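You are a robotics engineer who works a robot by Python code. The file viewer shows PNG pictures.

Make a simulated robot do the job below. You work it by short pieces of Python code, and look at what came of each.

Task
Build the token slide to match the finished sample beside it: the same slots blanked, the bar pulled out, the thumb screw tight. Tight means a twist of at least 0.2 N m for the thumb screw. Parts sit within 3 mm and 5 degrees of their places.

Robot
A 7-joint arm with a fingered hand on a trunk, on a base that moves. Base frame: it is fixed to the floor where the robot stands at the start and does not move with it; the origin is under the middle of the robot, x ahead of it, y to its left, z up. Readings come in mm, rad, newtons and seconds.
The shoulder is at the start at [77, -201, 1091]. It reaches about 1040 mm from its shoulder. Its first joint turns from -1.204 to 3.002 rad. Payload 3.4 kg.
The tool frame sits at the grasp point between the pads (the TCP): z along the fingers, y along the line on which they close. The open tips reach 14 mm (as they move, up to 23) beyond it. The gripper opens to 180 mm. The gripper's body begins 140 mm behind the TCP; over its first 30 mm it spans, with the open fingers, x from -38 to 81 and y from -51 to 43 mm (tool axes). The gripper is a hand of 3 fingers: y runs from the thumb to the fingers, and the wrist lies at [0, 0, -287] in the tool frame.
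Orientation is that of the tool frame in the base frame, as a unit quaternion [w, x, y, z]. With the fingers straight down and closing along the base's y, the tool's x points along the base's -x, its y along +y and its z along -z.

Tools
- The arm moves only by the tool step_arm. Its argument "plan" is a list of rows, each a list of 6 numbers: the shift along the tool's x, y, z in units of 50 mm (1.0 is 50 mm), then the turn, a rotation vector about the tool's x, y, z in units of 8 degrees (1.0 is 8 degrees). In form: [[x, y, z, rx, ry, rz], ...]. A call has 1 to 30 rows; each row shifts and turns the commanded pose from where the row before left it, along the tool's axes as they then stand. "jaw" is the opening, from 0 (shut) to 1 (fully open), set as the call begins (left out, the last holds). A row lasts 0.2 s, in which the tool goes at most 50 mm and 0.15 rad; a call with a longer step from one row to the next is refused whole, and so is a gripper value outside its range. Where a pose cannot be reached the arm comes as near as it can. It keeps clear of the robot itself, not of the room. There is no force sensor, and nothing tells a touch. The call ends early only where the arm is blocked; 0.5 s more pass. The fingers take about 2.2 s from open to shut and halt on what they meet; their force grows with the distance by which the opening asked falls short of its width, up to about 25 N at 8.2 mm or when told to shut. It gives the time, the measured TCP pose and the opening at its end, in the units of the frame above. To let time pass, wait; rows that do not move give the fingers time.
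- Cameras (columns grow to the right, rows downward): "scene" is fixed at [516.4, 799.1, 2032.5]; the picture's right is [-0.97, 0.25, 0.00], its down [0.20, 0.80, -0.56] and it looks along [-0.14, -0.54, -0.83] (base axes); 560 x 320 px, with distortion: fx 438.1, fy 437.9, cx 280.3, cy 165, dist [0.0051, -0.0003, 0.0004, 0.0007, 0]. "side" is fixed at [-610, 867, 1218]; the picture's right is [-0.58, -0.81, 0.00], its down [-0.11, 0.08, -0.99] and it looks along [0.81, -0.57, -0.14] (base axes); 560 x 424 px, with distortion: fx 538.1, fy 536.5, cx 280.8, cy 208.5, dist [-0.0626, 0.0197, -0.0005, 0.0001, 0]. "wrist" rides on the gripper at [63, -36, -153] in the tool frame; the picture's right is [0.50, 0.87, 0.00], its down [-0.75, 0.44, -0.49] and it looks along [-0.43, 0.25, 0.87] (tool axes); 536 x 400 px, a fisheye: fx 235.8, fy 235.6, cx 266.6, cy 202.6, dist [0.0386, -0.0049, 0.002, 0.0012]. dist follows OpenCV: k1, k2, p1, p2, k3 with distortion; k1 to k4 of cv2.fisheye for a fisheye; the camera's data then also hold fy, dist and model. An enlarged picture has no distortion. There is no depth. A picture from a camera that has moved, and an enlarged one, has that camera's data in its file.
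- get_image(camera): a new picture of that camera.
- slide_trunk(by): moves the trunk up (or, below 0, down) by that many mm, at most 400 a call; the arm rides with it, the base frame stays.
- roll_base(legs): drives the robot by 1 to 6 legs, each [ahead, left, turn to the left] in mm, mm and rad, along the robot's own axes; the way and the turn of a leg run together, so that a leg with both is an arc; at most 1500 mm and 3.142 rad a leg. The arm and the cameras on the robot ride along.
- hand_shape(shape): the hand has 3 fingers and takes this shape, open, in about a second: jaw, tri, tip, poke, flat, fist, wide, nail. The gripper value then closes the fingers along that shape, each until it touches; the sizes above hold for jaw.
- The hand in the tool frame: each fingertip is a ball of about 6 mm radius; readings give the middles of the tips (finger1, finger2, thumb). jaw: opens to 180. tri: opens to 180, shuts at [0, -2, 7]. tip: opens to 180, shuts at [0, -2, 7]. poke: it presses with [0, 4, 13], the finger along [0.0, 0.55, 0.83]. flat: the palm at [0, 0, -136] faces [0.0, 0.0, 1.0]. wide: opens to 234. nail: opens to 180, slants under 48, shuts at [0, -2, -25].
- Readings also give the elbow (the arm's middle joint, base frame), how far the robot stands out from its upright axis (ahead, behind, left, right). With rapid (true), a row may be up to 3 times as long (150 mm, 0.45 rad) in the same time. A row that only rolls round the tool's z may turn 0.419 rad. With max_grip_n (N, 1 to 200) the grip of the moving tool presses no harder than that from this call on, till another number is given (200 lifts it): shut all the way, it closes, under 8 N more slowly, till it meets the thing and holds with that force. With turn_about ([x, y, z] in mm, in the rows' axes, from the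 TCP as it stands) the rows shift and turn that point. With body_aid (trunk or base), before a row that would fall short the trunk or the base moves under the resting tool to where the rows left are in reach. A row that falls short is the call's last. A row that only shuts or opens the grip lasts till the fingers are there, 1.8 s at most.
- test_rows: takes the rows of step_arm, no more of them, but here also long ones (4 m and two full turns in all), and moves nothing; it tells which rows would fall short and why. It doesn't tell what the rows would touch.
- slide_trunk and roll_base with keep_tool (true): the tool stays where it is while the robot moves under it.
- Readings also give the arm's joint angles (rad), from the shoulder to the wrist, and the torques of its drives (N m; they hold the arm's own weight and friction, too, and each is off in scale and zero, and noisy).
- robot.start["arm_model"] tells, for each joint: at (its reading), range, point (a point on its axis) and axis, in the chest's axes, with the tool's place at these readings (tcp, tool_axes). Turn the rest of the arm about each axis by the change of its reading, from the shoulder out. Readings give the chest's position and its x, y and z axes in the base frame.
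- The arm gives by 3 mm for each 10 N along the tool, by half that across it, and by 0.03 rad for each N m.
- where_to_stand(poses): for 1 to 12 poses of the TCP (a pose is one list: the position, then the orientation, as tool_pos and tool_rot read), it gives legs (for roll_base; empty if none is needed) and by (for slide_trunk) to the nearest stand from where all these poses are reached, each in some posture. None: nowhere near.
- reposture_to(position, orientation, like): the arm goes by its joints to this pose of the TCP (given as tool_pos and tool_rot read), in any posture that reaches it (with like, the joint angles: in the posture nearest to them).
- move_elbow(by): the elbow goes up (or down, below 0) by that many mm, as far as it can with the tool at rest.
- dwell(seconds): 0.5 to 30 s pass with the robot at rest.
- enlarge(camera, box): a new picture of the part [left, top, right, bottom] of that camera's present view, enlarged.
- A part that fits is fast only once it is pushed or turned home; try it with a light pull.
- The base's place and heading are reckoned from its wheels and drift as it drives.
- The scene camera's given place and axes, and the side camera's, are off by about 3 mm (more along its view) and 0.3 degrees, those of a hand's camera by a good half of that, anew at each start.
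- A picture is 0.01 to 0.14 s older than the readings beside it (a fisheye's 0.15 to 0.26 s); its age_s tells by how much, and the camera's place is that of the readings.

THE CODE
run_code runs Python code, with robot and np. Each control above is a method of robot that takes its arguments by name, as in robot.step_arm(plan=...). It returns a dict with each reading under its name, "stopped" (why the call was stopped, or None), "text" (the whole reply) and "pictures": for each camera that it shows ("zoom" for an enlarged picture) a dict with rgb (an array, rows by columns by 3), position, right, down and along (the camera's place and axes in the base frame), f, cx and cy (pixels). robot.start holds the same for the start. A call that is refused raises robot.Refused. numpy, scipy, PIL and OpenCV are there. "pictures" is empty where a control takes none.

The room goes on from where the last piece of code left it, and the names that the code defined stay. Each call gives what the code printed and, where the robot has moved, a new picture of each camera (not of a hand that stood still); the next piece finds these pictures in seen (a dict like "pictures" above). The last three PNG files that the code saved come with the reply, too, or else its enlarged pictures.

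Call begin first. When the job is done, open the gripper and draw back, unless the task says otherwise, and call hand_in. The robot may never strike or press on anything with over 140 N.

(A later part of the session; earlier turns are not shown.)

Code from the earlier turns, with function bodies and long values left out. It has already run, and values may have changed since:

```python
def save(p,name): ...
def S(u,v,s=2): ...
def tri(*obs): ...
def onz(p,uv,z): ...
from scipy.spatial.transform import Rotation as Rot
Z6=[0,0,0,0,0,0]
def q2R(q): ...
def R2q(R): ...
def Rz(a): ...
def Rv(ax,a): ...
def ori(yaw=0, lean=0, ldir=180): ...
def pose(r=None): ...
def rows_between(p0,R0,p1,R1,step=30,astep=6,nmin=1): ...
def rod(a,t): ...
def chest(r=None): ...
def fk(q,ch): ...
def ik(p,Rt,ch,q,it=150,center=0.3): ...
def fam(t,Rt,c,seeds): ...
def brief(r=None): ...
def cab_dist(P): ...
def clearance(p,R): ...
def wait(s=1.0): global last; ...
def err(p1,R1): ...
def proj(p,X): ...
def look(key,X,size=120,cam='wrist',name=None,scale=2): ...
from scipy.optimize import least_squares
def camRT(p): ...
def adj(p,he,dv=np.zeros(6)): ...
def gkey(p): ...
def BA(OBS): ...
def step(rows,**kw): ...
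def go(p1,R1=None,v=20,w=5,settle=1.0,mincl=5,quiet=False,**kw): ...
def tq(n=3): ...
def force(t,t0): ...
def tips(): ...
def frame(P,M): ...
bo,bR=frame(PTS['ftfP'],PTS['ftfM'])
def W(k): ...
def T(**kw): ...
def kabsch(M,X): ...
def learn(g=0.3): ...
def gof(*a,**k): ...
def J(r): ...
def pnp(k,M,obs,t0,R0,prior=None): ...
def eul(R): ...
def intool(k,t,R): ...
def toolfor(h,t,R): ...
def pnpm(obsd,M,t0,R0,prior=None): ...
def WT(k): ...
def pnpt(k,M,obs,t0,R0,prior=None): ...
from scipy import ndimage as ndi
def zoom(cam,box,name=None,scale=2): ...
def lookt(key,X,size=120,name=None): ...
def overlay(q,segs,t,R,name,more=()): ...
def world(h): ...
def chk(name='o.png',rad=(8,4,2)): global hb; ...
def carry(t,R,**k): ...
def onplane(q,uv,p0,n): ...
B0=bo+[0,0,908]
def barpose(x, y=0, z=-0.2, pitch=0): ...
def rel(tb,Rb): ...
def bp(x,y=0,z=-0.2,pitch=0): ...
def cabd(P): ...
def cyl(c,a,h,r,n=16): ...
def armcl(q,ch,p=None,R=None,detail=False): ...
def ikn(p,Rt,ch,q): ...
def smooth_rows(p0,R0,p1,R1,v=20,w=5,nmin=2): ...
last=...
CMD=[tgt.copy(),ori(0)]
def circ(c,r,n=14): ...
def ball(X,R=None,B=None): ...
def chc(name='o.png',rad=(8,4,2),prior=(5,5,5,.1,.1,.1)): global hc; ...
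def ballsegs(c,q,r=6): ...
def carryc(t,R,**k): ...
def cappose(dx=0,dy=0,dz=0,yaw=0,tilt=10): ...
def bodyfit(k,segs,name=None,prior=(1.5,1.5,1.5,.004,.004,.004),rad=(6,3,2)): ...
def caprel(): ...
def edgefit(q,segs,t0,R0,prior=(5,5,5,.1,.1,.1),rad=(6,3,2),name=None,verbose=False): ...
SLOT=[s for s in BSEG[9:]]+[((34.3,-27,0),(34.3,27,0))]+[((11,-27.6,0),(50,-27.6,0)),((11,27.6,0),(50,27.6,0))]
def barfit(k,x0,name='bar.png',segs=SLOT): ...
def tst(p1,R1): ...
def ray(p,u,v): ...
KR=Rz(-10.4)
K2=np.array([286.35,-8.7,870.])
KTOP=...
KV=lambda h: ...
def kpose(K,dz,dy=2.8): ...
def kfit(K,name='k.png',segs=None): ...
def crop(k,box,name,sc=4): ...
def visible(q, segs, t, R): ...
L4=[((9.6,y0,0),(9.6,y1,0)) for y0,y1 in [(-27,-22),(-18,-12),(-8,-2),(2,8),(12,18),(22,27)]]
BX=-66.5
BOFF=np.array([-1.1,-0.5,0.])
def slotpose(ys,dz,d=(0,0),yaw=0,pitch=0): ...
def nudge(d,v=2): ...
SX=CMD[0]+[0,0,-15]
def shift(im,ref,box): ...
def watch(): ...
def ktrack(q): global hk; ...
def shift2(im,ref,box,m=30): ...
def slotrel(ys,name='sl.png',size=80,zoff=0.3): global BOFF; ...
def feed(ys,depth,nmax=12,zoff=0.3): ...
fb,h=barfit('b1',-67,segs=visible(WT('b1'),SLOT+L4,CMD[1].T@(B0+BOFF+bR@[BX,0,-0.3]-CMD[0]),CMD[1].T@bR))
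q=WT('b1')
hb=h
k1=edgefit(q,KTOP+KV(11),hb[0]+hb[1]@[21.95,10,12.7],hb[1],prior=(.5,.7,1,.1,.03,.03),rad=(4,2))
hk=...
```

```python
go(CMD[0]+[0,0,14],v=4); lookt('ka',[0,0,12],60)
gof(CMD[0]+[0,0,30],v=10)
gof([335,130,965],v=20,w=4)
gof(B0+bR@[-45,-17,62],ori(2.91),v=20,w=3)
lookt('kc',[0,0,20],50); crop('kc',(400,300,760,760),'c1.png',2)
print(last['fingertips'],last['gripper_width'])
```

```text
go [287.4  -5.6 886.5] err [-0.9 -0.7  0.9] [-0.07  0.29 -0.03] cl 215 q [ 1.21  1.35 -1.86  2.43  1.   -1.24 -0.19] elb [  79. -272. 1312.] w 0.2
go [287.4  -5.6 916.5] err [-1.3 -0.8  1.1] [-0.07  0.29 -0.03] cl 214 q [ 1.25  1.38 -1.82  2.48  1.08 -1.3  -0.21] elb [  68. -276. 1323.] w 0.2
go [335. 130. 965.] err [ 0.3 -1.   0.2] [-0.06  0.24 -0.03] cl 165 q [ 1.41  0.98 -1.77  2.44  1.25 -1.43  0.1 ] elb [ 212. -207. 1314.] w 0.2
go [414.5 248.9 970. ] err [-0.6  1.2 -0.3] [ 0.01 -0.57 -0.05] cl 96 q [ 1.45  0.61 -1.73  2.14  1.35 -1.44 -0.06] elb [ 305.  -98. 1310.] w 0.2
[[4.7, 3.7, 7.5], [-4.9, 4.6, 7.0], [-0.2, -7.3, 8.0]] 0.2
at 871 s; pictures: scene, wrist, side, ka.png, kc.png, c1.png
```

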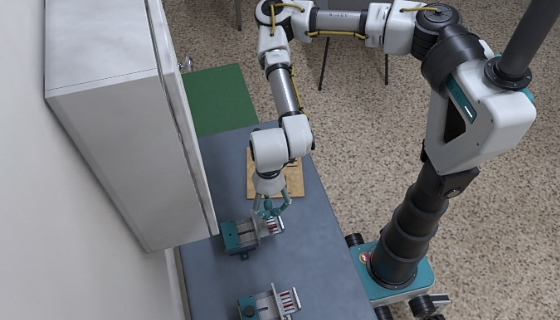

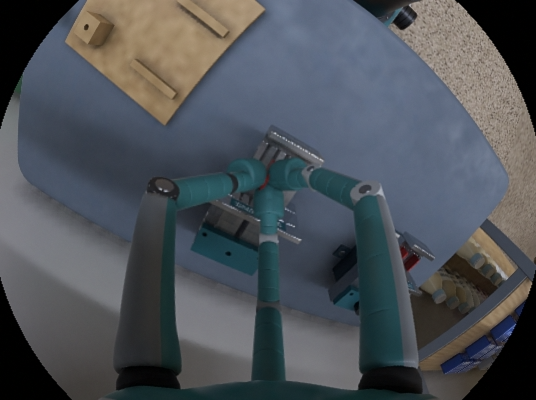

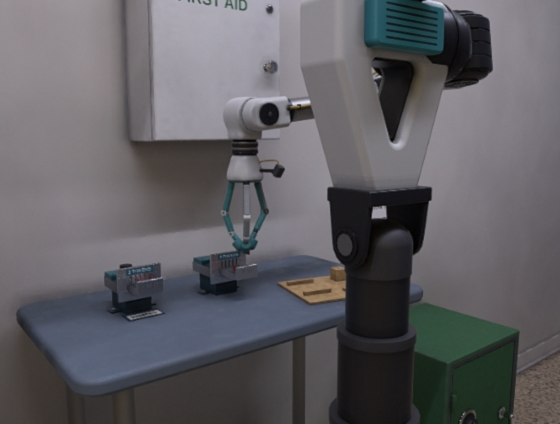

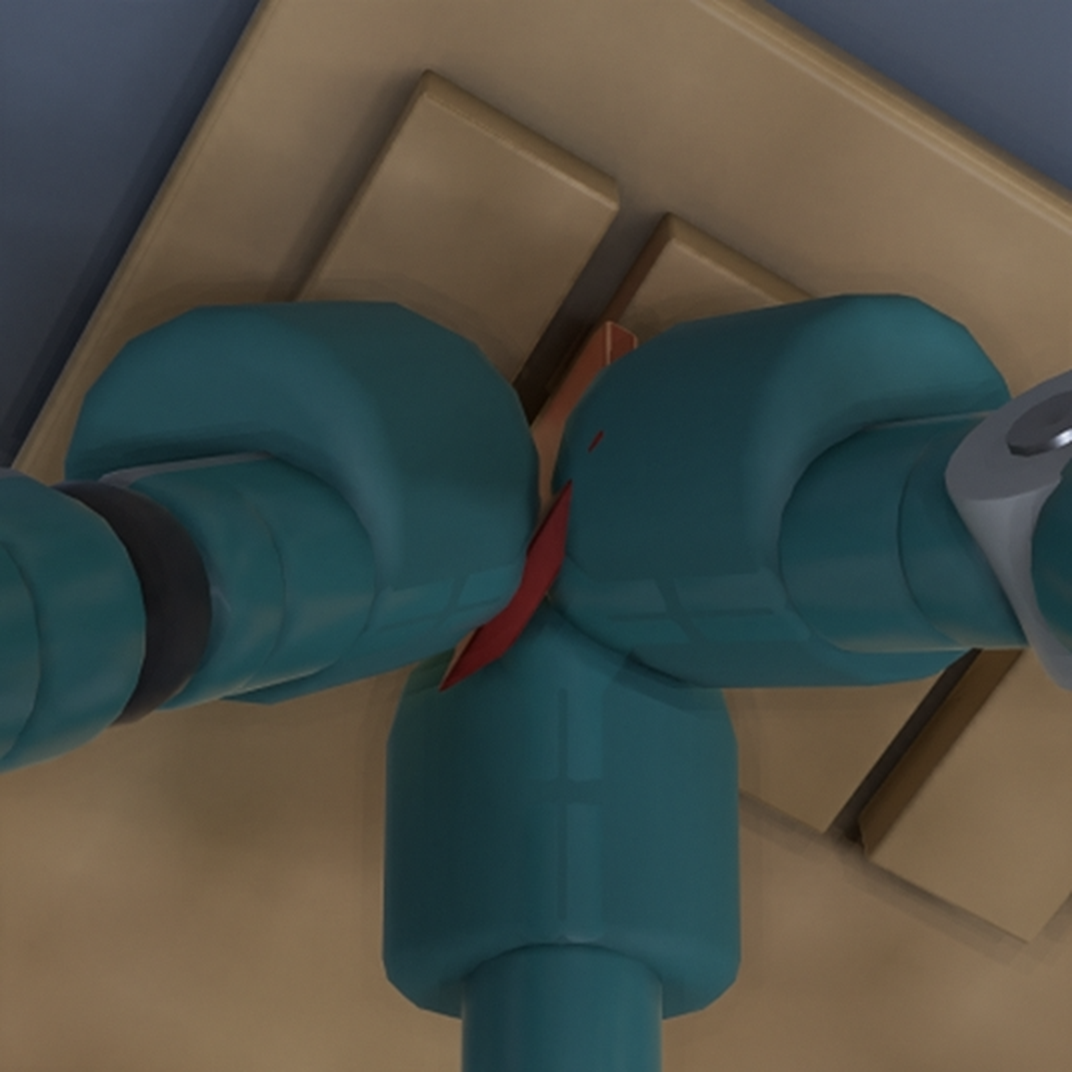

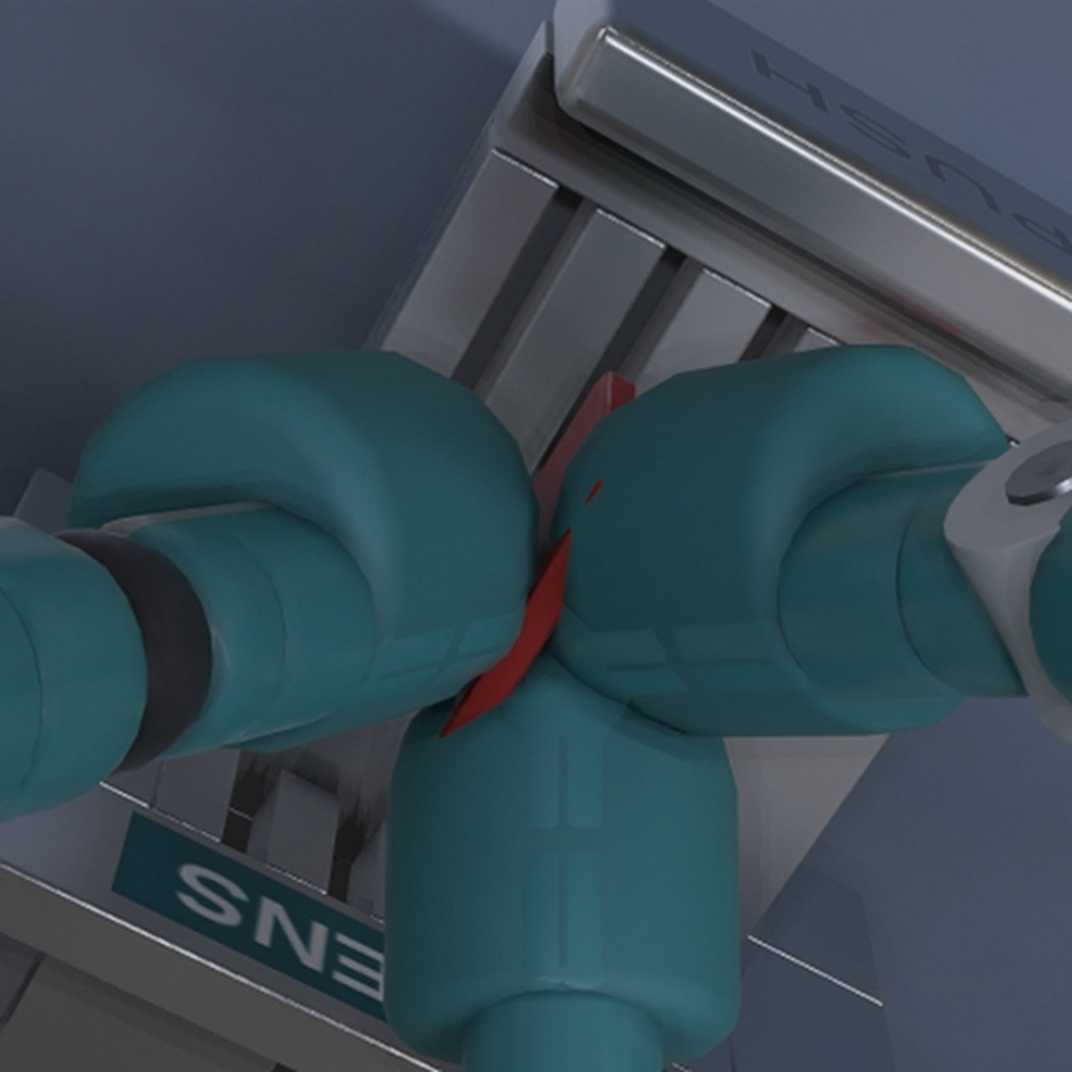

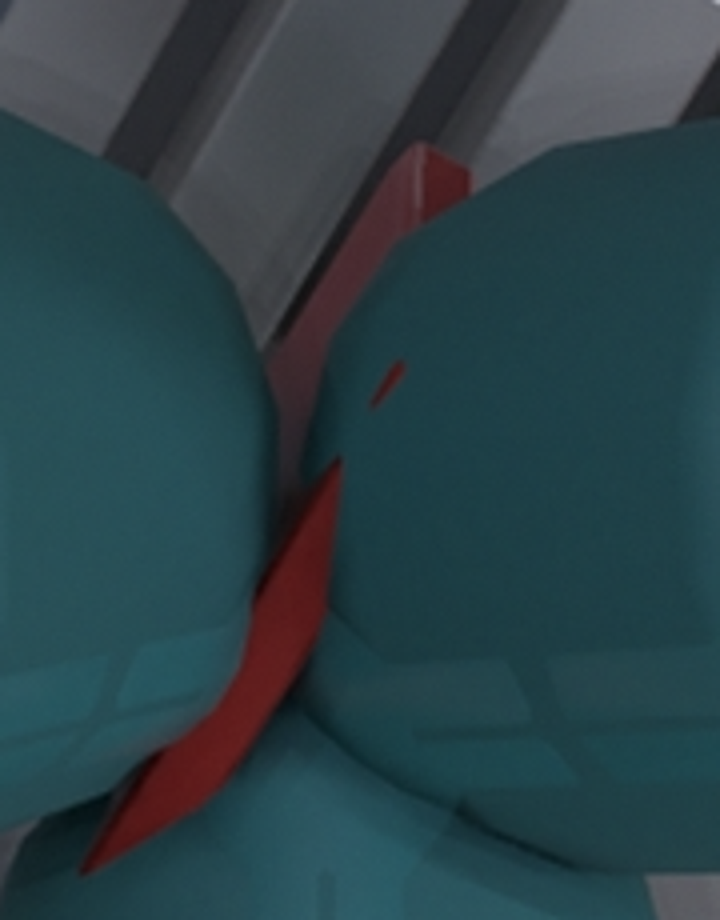

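```python
def kman(k,pts,lines,h0,prior):
    q=WT(k)
    def res(x):
        t=h0[0]+x[:3]; R=Rot.from_rotvec(x[3:]).as_matrix()@h0[1]; e=[]
        for P_,uv in pts: e+=list((proj(q,t+R@np.array(P_))[0]-S(*uv))/0.5)
        for (a,b),uv in lines:
            U=proj(q,t+np.array([a,b])@R.T); d=U[1]-U[0]; d/=np.linalg.norm(d); e.append(((np.array(S(*uv))-U[0])@[-d[1],d[0]])/0.5)
        return np.r_[e,x/np.array(prior)]
    s=least_squares(res,np.zeros(6),x_scale=[1,1,1,.01,.01,.01]); print(s.fun.round(1))
    return h0[0]+s.x[:3],Rot.from_rotvec(s.x[3:]).as_matrix()@h0[1]
te=((-11.8,-1.2,0),(11.8,-1.2,0)); be=((-11.8,-1.2,-20.2),(11.8,-1.2,-20.2))
hk=kman('kc',[((-11.8,-1.2,0),(600,479)),((-11.8,-1.2,-20.2),(608,369)),((-11.8,1.2,-20.2),(636,385))],[(te,(440,736)),(te,(569,528)),(be,(537,472))],hk,(1,1,.3,.05,.02,.03))
print(hk[0].round(2),eul(hk[1]))
KT=[((-5,-1.2,0),(-1.5,-1.2,0)),((5,-1.2,0),(8,-1.2,0))]
def ktrack(q):
    global hk
    rgb=q['rgb'].astype(float); red=np.clip(rgb[...,0]-rgb[...,1]-15,0,45); 
    q2=dict(q); q2['rgb']=np.dstack([red]*3)*3
    h=edgefit(q2,KT,hk[0],hk[1],prior=(.01,1,.01,.001,.001,.005),rad=(4,3,2)); hk=h[:2]
BX=-67.3; BOFF=np.array([-1.2,-0.3,0.3])
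gof(*slotpose(-20,20),v=8,w=2); slotrel(-20,'s0.png',size=95)
go(*slotpose(-20,8),v=5,w=2); slotrel(-20,'s1.png',size=95)
REF=look('ks',SX,80,'side')['rgb'].astype(np.float32).mean(2)
```

```text
[ 0.7  0.2 -2.7 -1.4 -0.1 -0.  -1.4  0.7  3.1 -0.2  0.2 -0.1 -0.6  1.1 -0.3]
[ 0.78 -2.3   3.17] [ 179.86   -1.26 -178.39]
go [413.7 248.  951.3] err [-1.7 -0.3 -0.6] [-0.04  0.16  0.07] cl 98 q [ 1.43  0.59 -1.76  2.13  1.3  -1.44 -0.04] elb [ 309.  -90. 1303.] w 0.2
fit (0.41, 0.86) off [-0.1 -1.1  0.4] hk [ 0.78 -2.22  3.17] c [-1.78  0.69 19.76] rot [-0.45  0.04  0.  ]
go [414.9 247.1 939.4] err [-0.2  0.7  2. ] [-0.04  0.16  0.07] cl 102 q [ 1.41  0.59 -1.77  2.11  1.28 -1.43 -0.05] elb [ 308.  -91. 1298.] w 0.2
fit (0.67, 0.71) off [-0.9 -1.7  0.3] hk [ 0.78 -2.22  3.17] c [0.77 0.39 8.07] rot [-0.33 -0.02  0.06]
at 875 s; pictures: scene, wrist, side, s0.png, s1.png, ks.png
```

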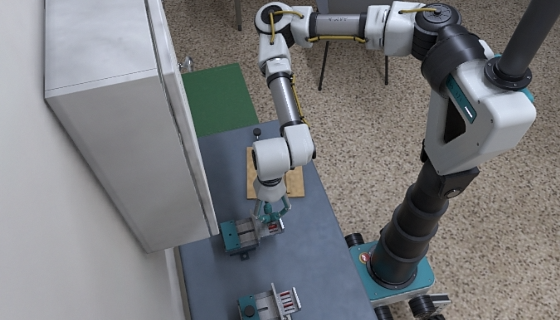

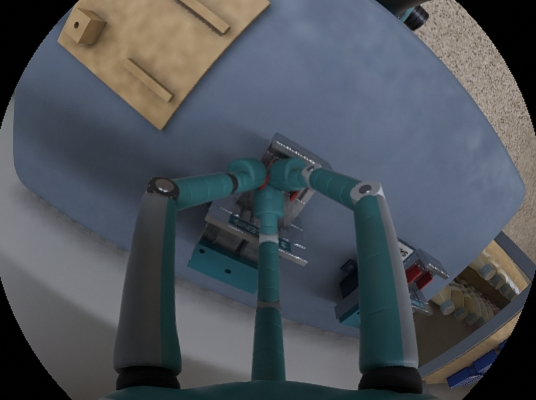

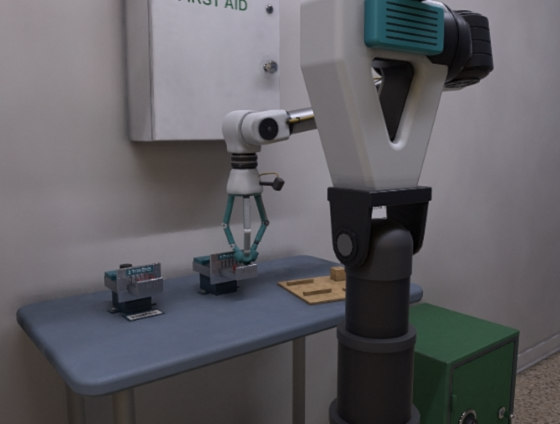

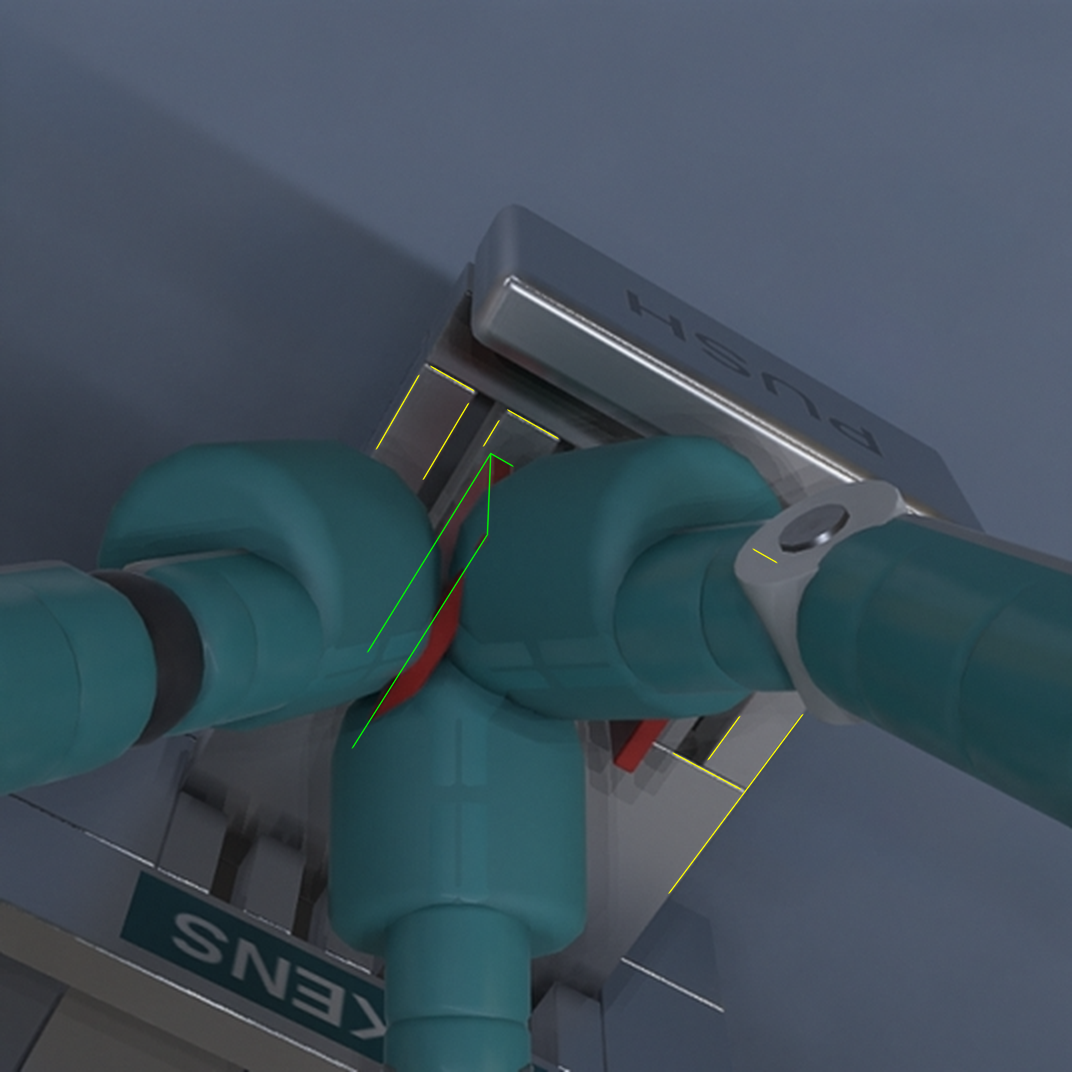

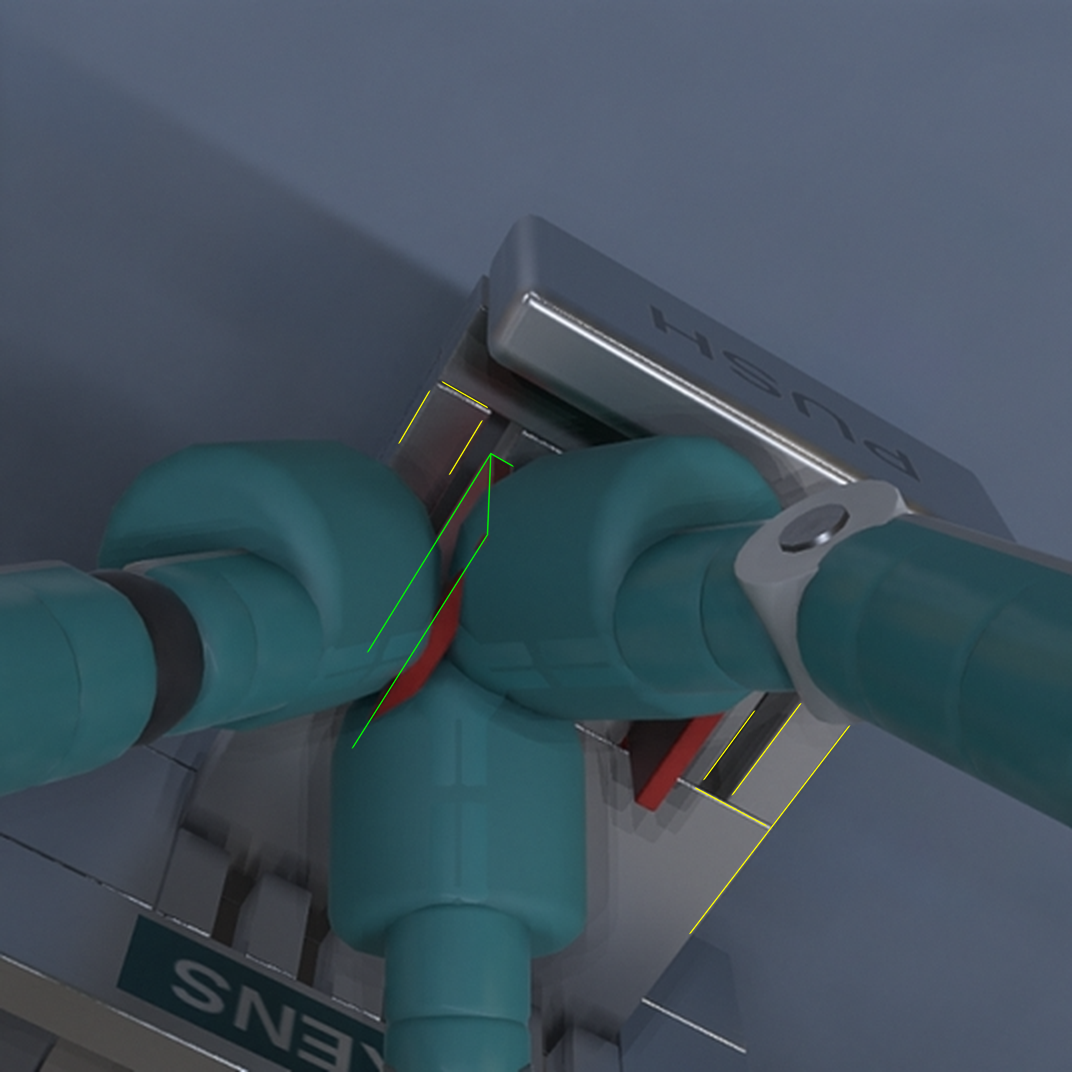

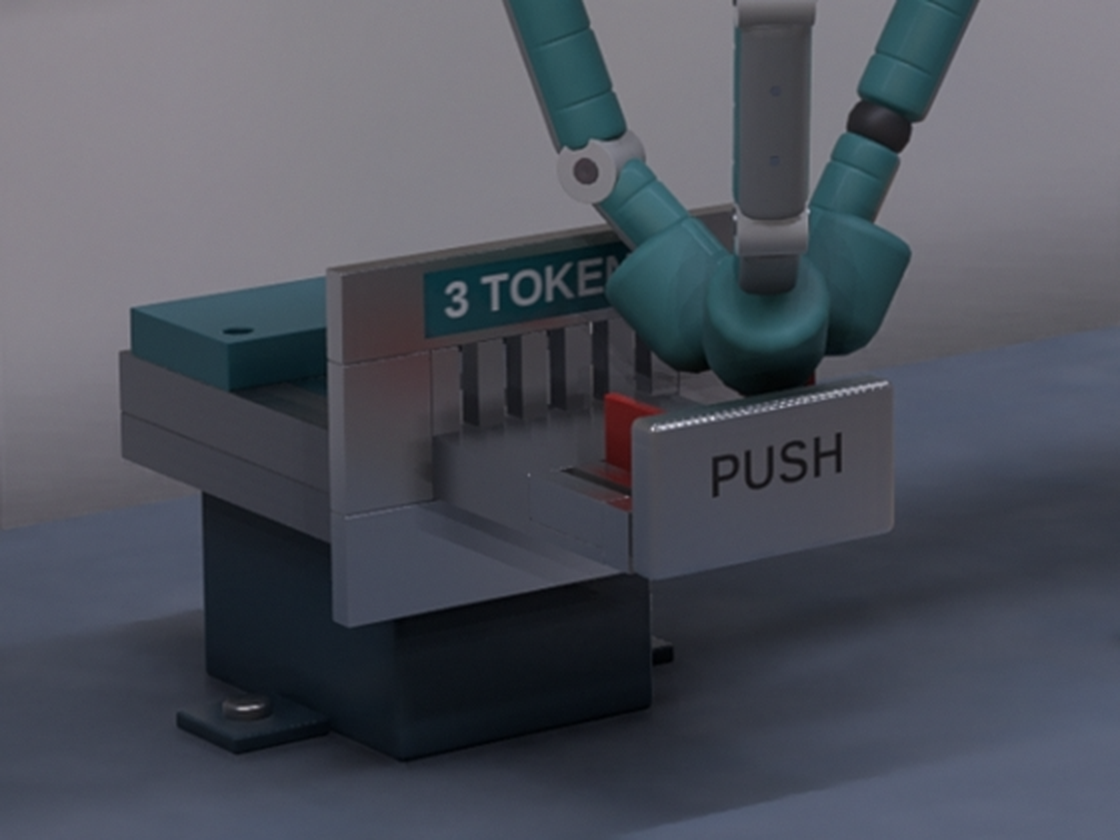

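```python
def visible(q,segs,t,R):
    rgb=q['rgb'].astype(float); rgb=ndi.gaussian_filter(rgb,(1,1,0))
    m=((rgb[...,1]-rgb[...,0])/(rgb[...,1]+1)>0.38)&(rgb[...,1]>38)|((rgb[...,0]-rgb[...,1])/(rgb[...,0]+1)>0.4)
    m=ndi.binary_dilation(m,iterations=3)
    out=[]
    for a,b in segs:
        a=np.array(a,float);b=np.array(b,float);n=max(1,int(np.linalg.norm(b-a)/2))
        for i in range(n):
            s0,s1=a+(b-a)*i/n,a+(b-a)*(i+1)/n; U=proj(q,t+np.array([s0,s1])@R.T).round().astype(int)
            if U.min()>=0 and U.max()<m.shape[0] and not m[U[:,1],U[:,0]].any(): out.append((s0,s1))
    return out
c,_=slotrel(-20,'s1.png')
for i in range(4):
    nudge([-0.6*c[0],-0.6*c[1],-min(2.5,c[2]-0.8)],v=1.5); c,_=slotrel(-20,'s1.png'); watch()
    if c[2]<1.2: break
lookt('kc',[8,-3,20],40); crop('kc',(400,350,750,700),'c1.png',3)
```

```text
fit (0.44, 0.78) off [-0.8 -1.8  0.3] hk [ 0.78 -2.2   3.17] c [0.56 0.41 8.06] rot [-0.62 -0.02  0.07]
fit (0.47, 0.78) off [-0.6 -1.6  0.3] hk [ 0.78 -2.14  3.17] c [0.05 0.1  5.56] rot [-0.58 -0.03  0.08]
   handle shift [0. 0.] cap shift [0.01 0.01]
fit (0.39, 0.75) off [-1.  -1.2  0.3] hk [ 0.78 -2.15  3.17] c [ 0.34 -0.41  3.07] rot [-0.65  0.01  0.04]
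   handle shift [0. 0.] cap shift [ 0.01 -0.  ]
fit (0.42, 0.71) off [-1.2 -2.2  0.3] hk [ 0.78 -2.03  3.17] c [0.38 0.93 0.75] rot [-0.65  0.02  0.  ]
   handle shift [0.   0.01] cap shift [0.01 0.01]
at 881 s; pictures: scene, wrist, side, ks.png, kc.png, c1.png
```

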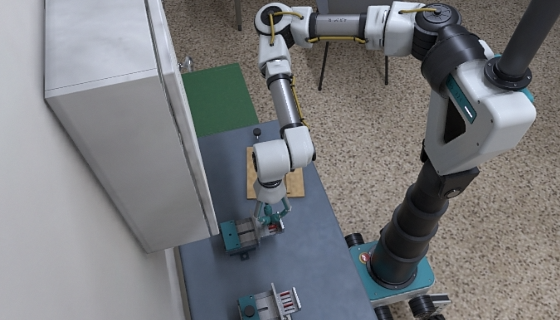

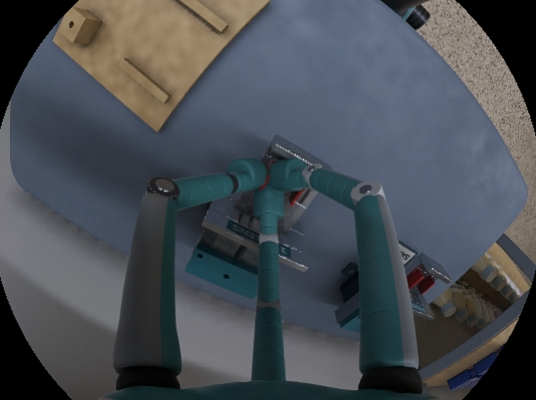

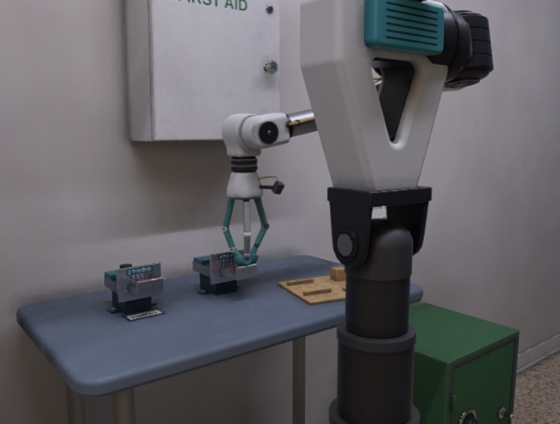

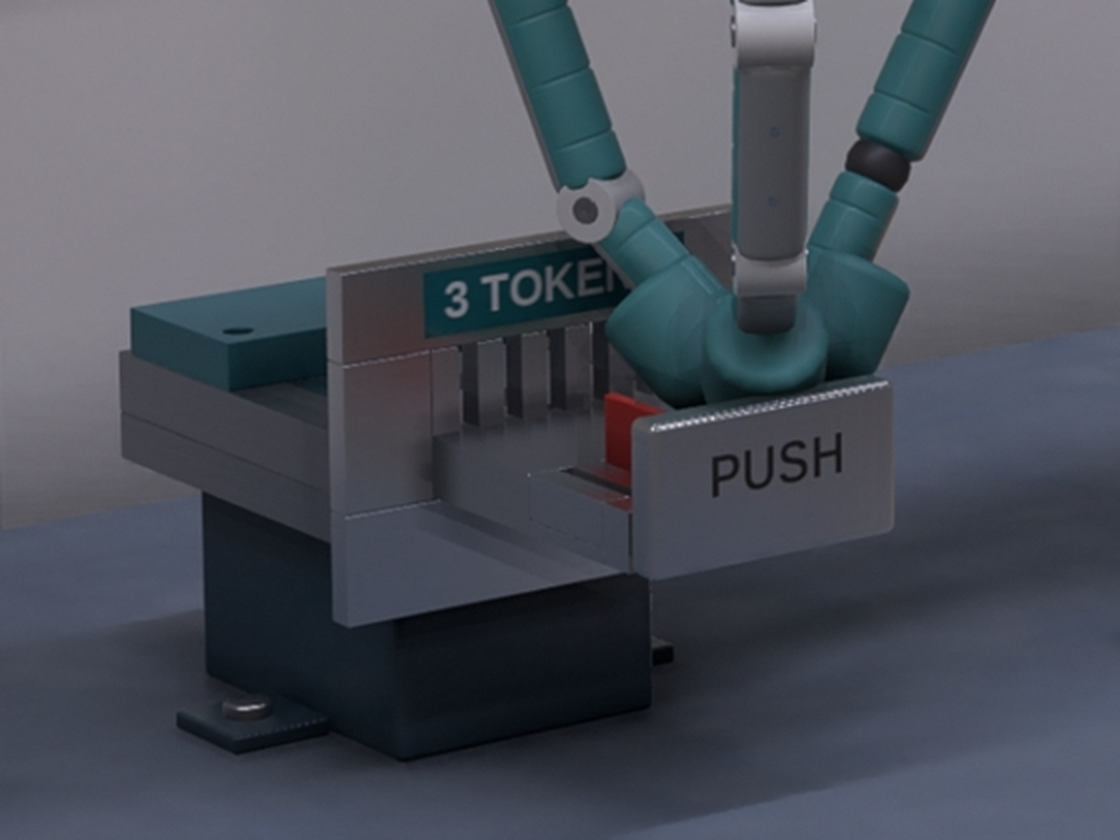

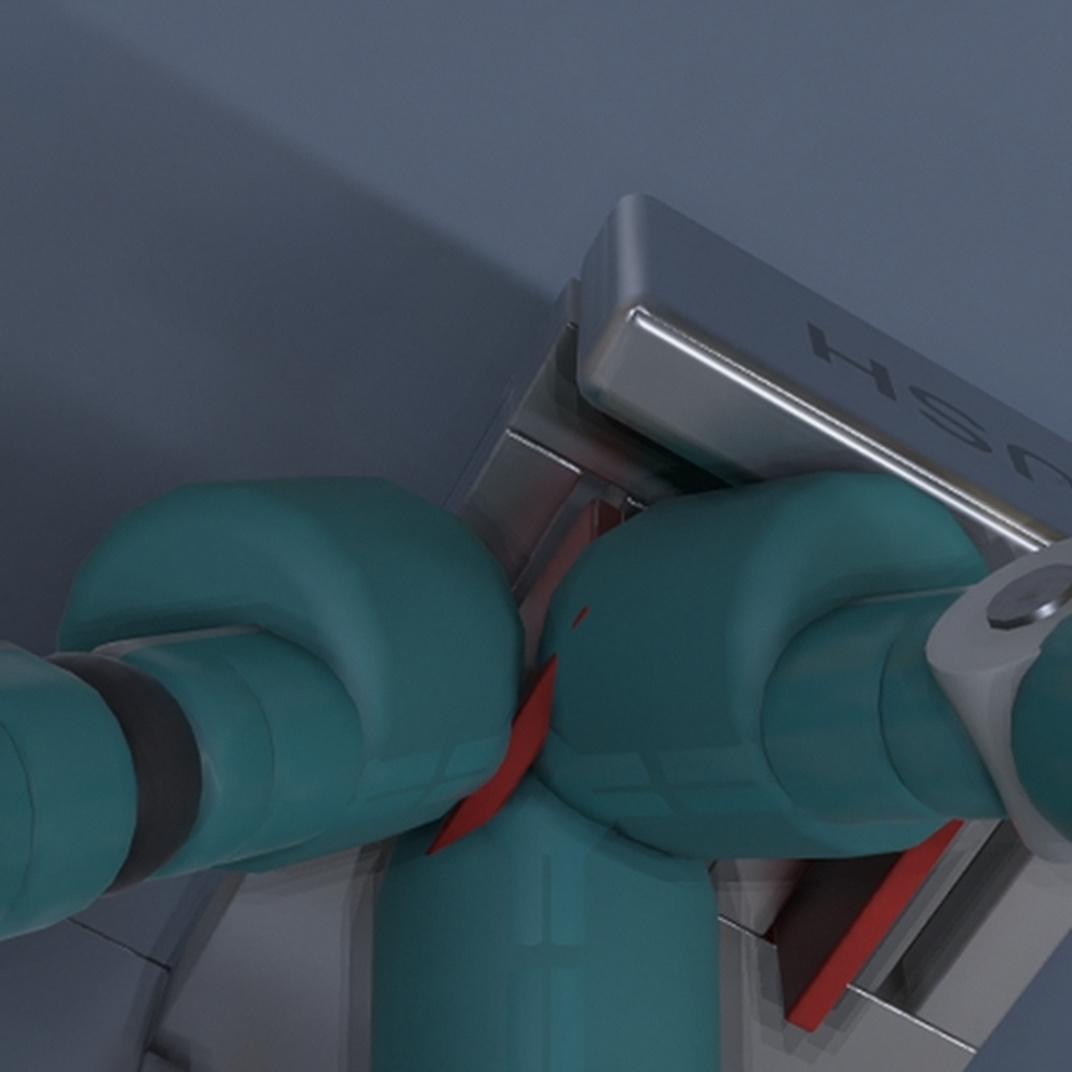

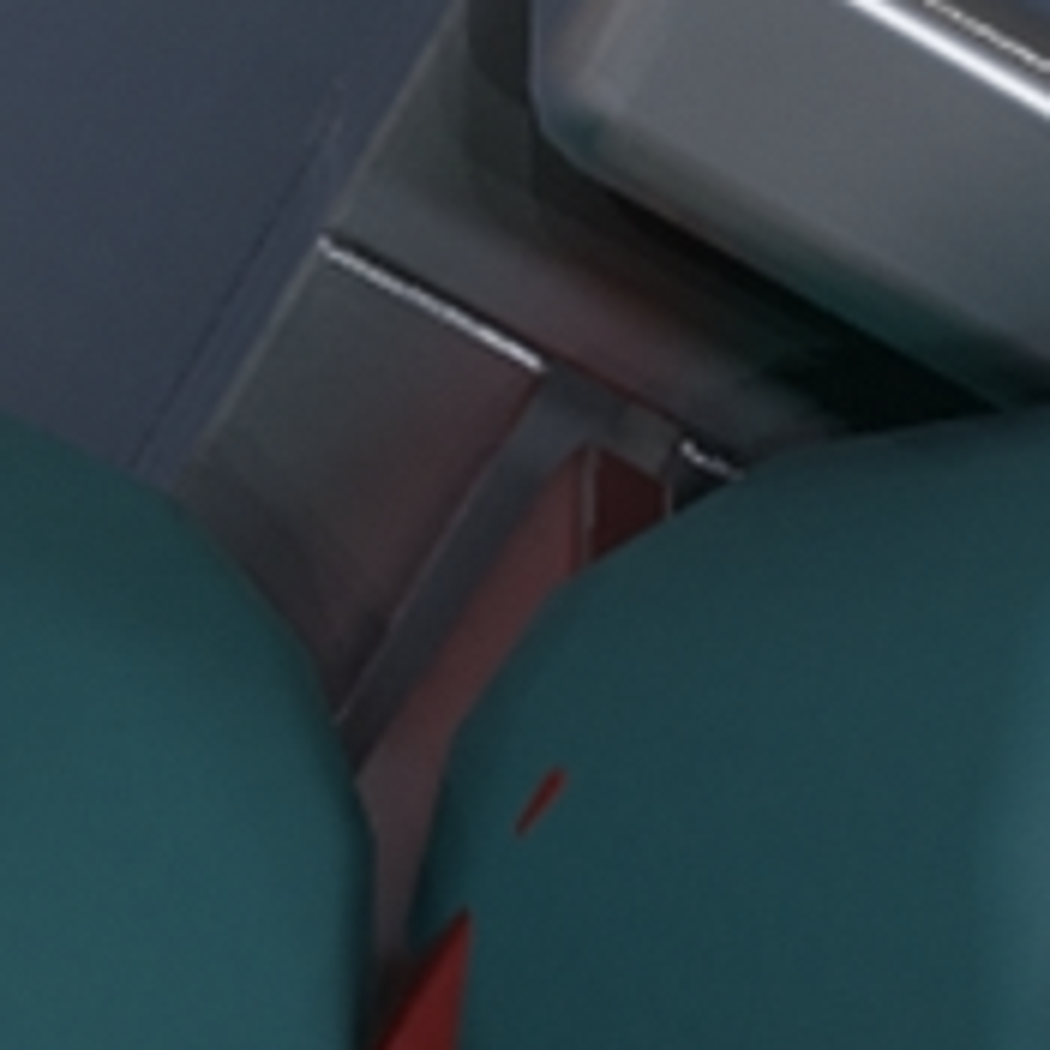

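```python
nudge([-0.2,-0.6,0],v=1)
c=feed(-20,3.2,12)
```

```text
fit (0.49, 0.67) off [-1.4 -2.7  0.3] hk [ 0.78 -2.03  3.17] c [0.41 0.85 0.77] rot [-0.61 -0.    0.06]
   handle shift [0. 0.] cap shift [0.01 0.01]
fit (0.45, 0.74) off [-1.8 -2.6  0.3] hk [ 0.78 -2.03  3.17] c [0.59 0.28 0.19] rot [-0.69  0.    0.05]
   handle shift [0.   0.01] cap shift [0.01 0.01]
fit (0.42, 0.78) off [-0.7 -2.   0.3] hk [ 0.78 -1.98  3.17] c [-0.79 -0.34 -0.43] rot [-0.68  0.    0.06]
   handle shift [0.01 0.02] cap shift [ 0.01 -0.  ]
fit (0.23, 0.79) off [-0.8 -2.5  0.3] hk [ 0.78 -2.    3.17] c [-0.3   0.19 -1.04] rot [-0.83  0.02  0.01]
   handle shift [0.   0.01] cap shift [ 0.01 -0.  ]
fit (0.28, 0.69) off [-1.  -2.3  0.3] hk [ 0.78 -1.92  3.17] c [-0.02 -0.02 -1.64] rot [-0.88  0.06 -0.01]
   handle shift [0.14 1.09] cap shift [-0.04 -0.32]
fit (0.31, 0.68) off [-1.  -2.2  0.3] hk [ 0.78 -1.92  3.17] c [ 0.03 -0.08 -1.64] rot [-0.85  0.04  0.02]
   handle shift [0.13 1.07] cap shift [-0.04 -0.36]
fit (0.31, 0.7) off [-1.1 -2.2  0.3] hk [ 0.78 -1.92  3.17] c [ 0.02 -0.05 -1.65] rot [-0.87  0.05  0.01]
   handle shift [0.13 1.07] cap shift [-0.04 -0.36]
fit (0.3, 0.69) off [-1.1 -2.2  0.3] hk [ 0.78 -1.93  3.17] c [ 0.02 -0.07 -1.65] rot [-0.86  0.05  0.01]
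   handle shift [0.13 1.07] cap shift [-0.05 -0.36]
fit (0.32, 0.7) off [-1.1 -2.2  0.3] hk [ 0.78 -1.94  3.17] c [ 0.02 -0.07 -1.65] rot [-0.88  0.05  0.01]
   handle shift [0.13 1.07] cap shift [-0.04 -0.37]
fit (0.31, 0.71) off [-1.1 -2.1  0.3] hk [ 0.78 -1.92  3.17] c [ 0.02 -0.06 -1.65] rot [-0.86  0.05  0.01]
   handle shift [0.13 1.07] cap shift [-0.05 -0.36]
fit (0.3, 0.69) off [-1.1 -2.1  0.3] hk [ 0.78 -1.94  3.17] c [ 0.02 -0.08 -1.64] rot [-0.85  0.05  0.01]
   handle shift [0.13 1.07] cap shift [-0.05 -0.35]
fit (0.31, 0.71) off [-1.1 -2.1  0.3] hk [ 0.78 -1.92  3.17] c [ 0.02 -0.05 -1.65] rot [-0.86  0.06 -0.  ]
   handle shift [0.13 1.07] cap shift [-0.05 -0.35]
fit (0.31, 0.72) off [-1.1 -2.   0.3] hk [ 0.78 -1.91  3.17] c [ 0.03 -0.03 -1.65] rot [-0.85  0.06 -0.  ]
   handle shift [0.13 1.07] cap shift [-0.05 -0.34]
at 901 s; pictures: scene, wrist, side, s1.png, ks.png, kc.png
```

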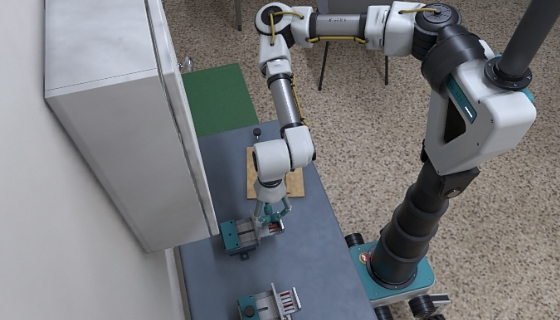

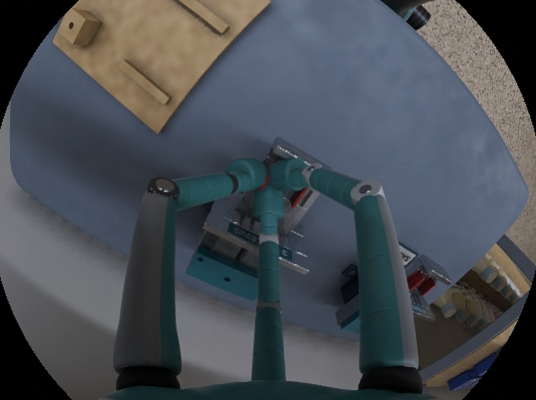

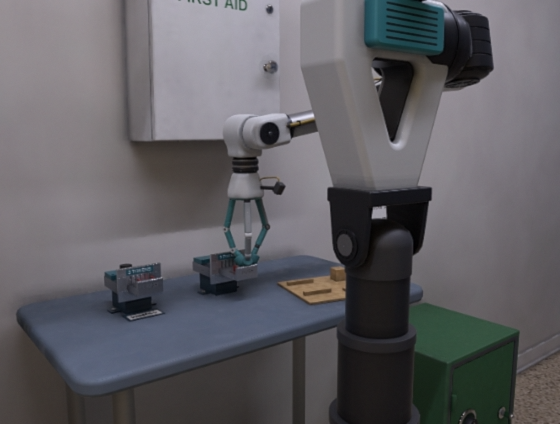

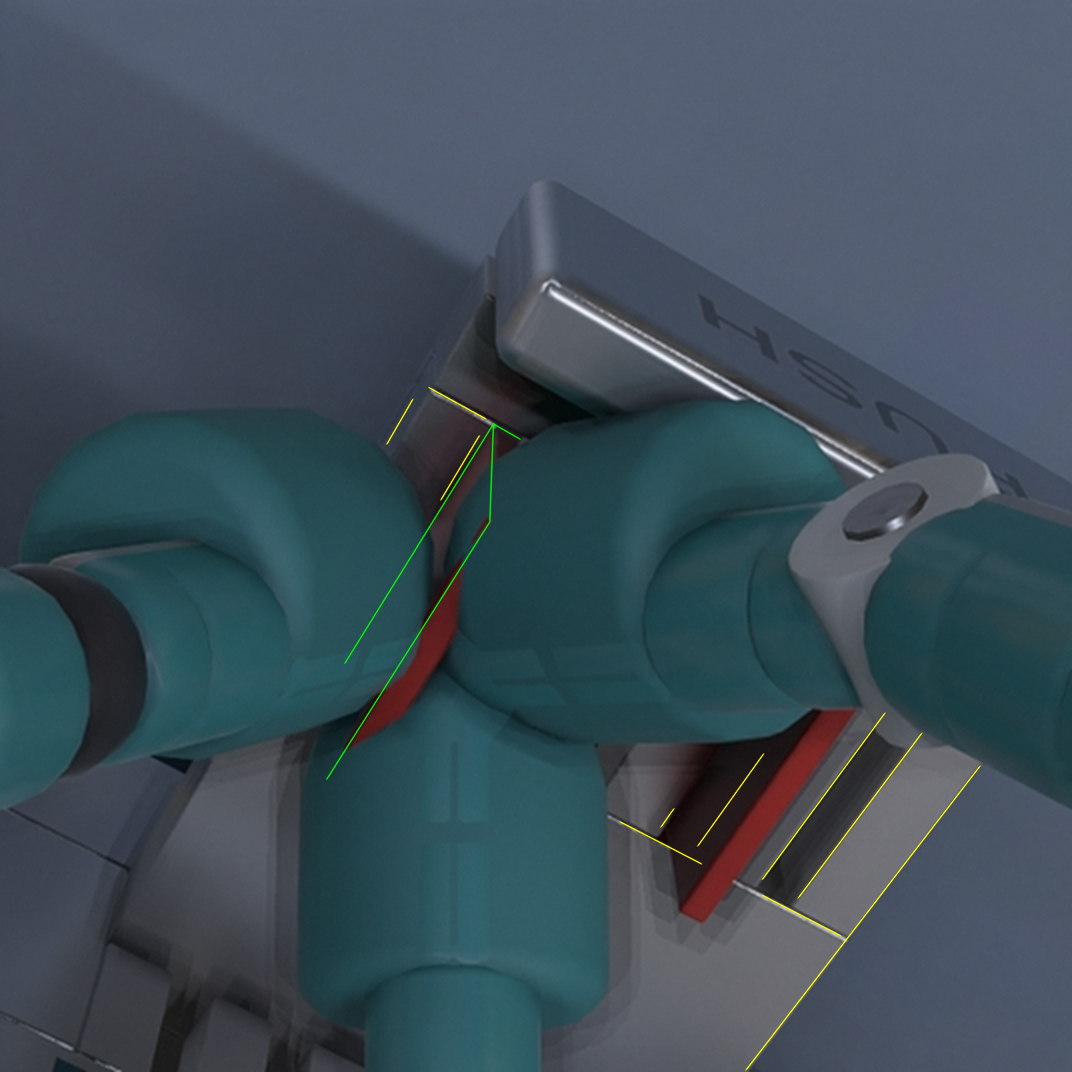

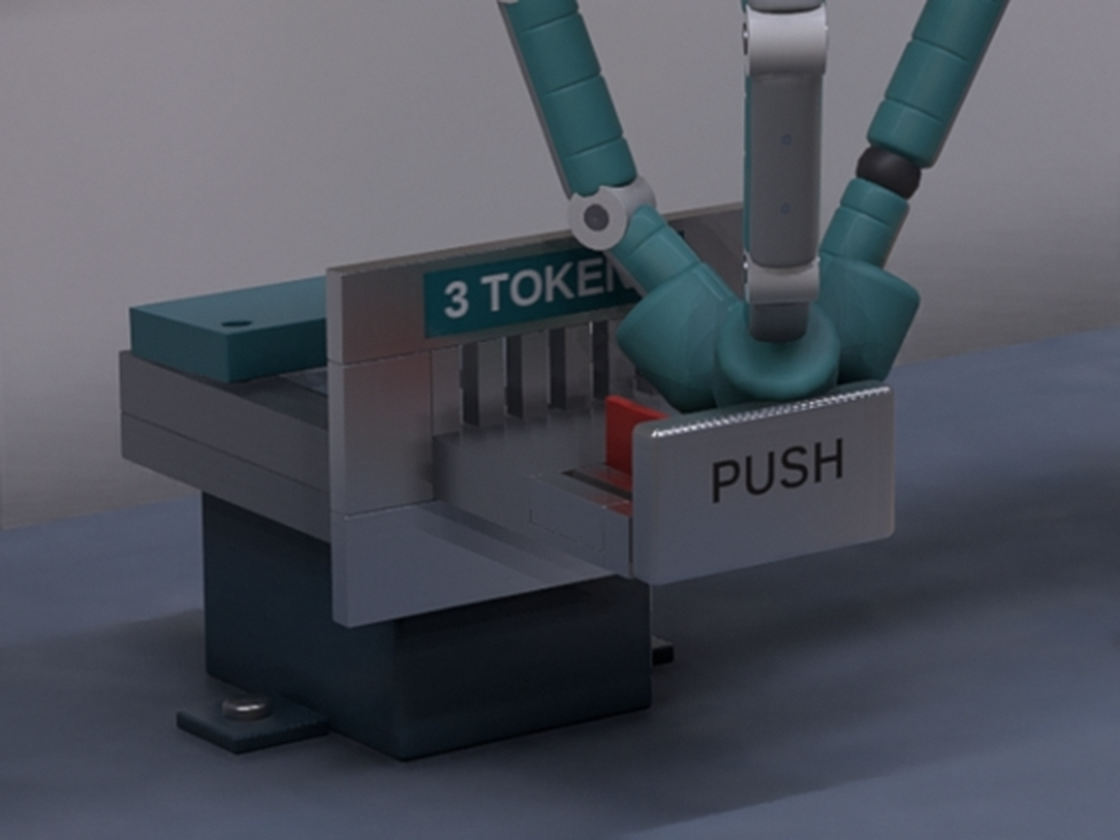

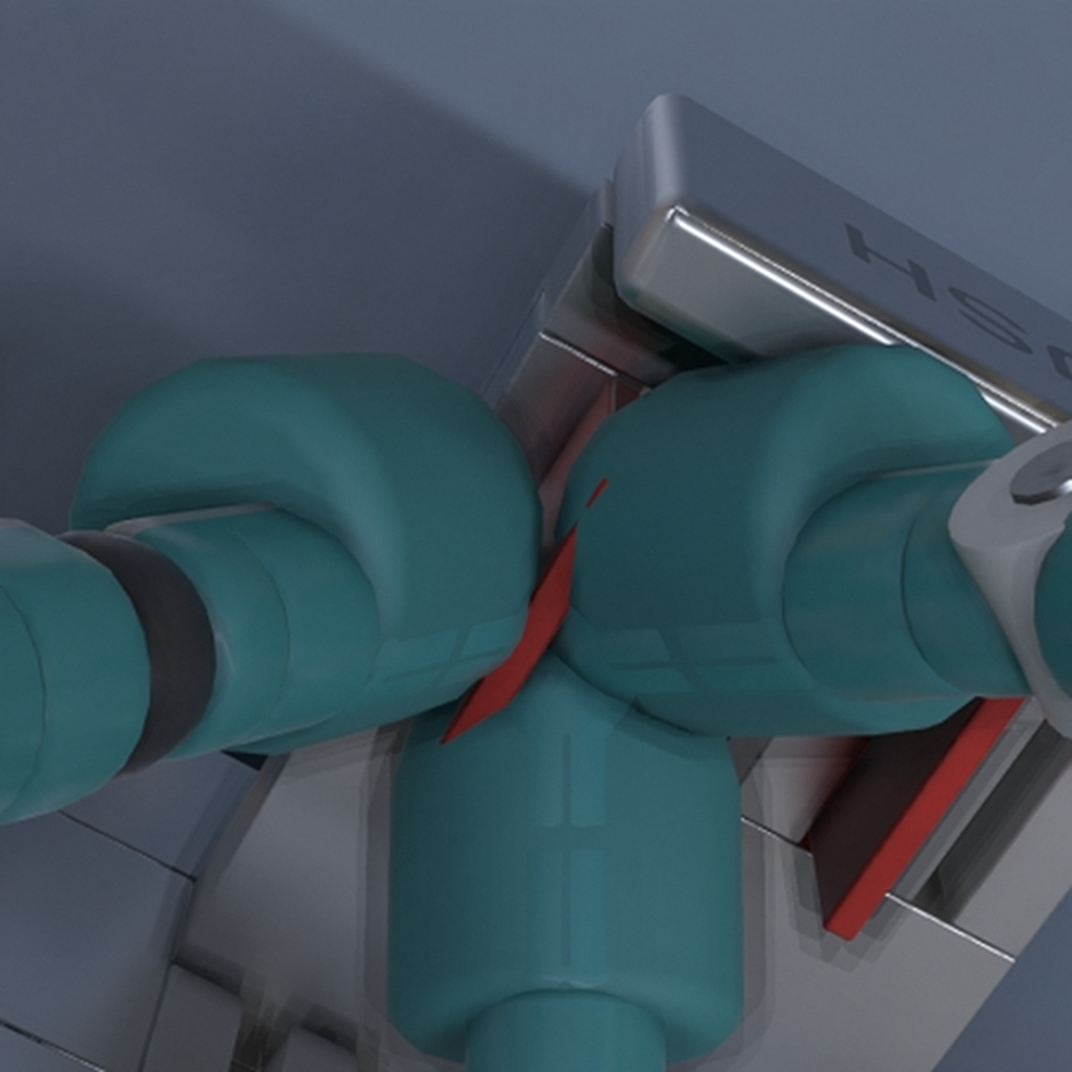

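```python
crop('kc',(480,280,740,540),'c0.png',4)
go(CMD[0]+bR@[0,0.7,0.3],Rz(0.7)@CMD[1],v=1,quiet=True)
c,_=slotrel(-20,'s1.png',zoff=-0.5); watch()
lookt('kc',[0,0,20],50); crop('kc',(480,280,740,540),'c1.png',4)
```

```text
fit (0.45, 0.59) off [-1.1 -1.  -0.5] hk [ 0.78 -1.87  3.17] c [ 0.07 -0.29 -0.52] rot [0.02 0.04 0.02]
   handle shift [0.26 2.12] cap shift [-0.07 -0.46]
at 903 s; pictures: scene, wrist, side, ks.png, kc.png, c1.png
```

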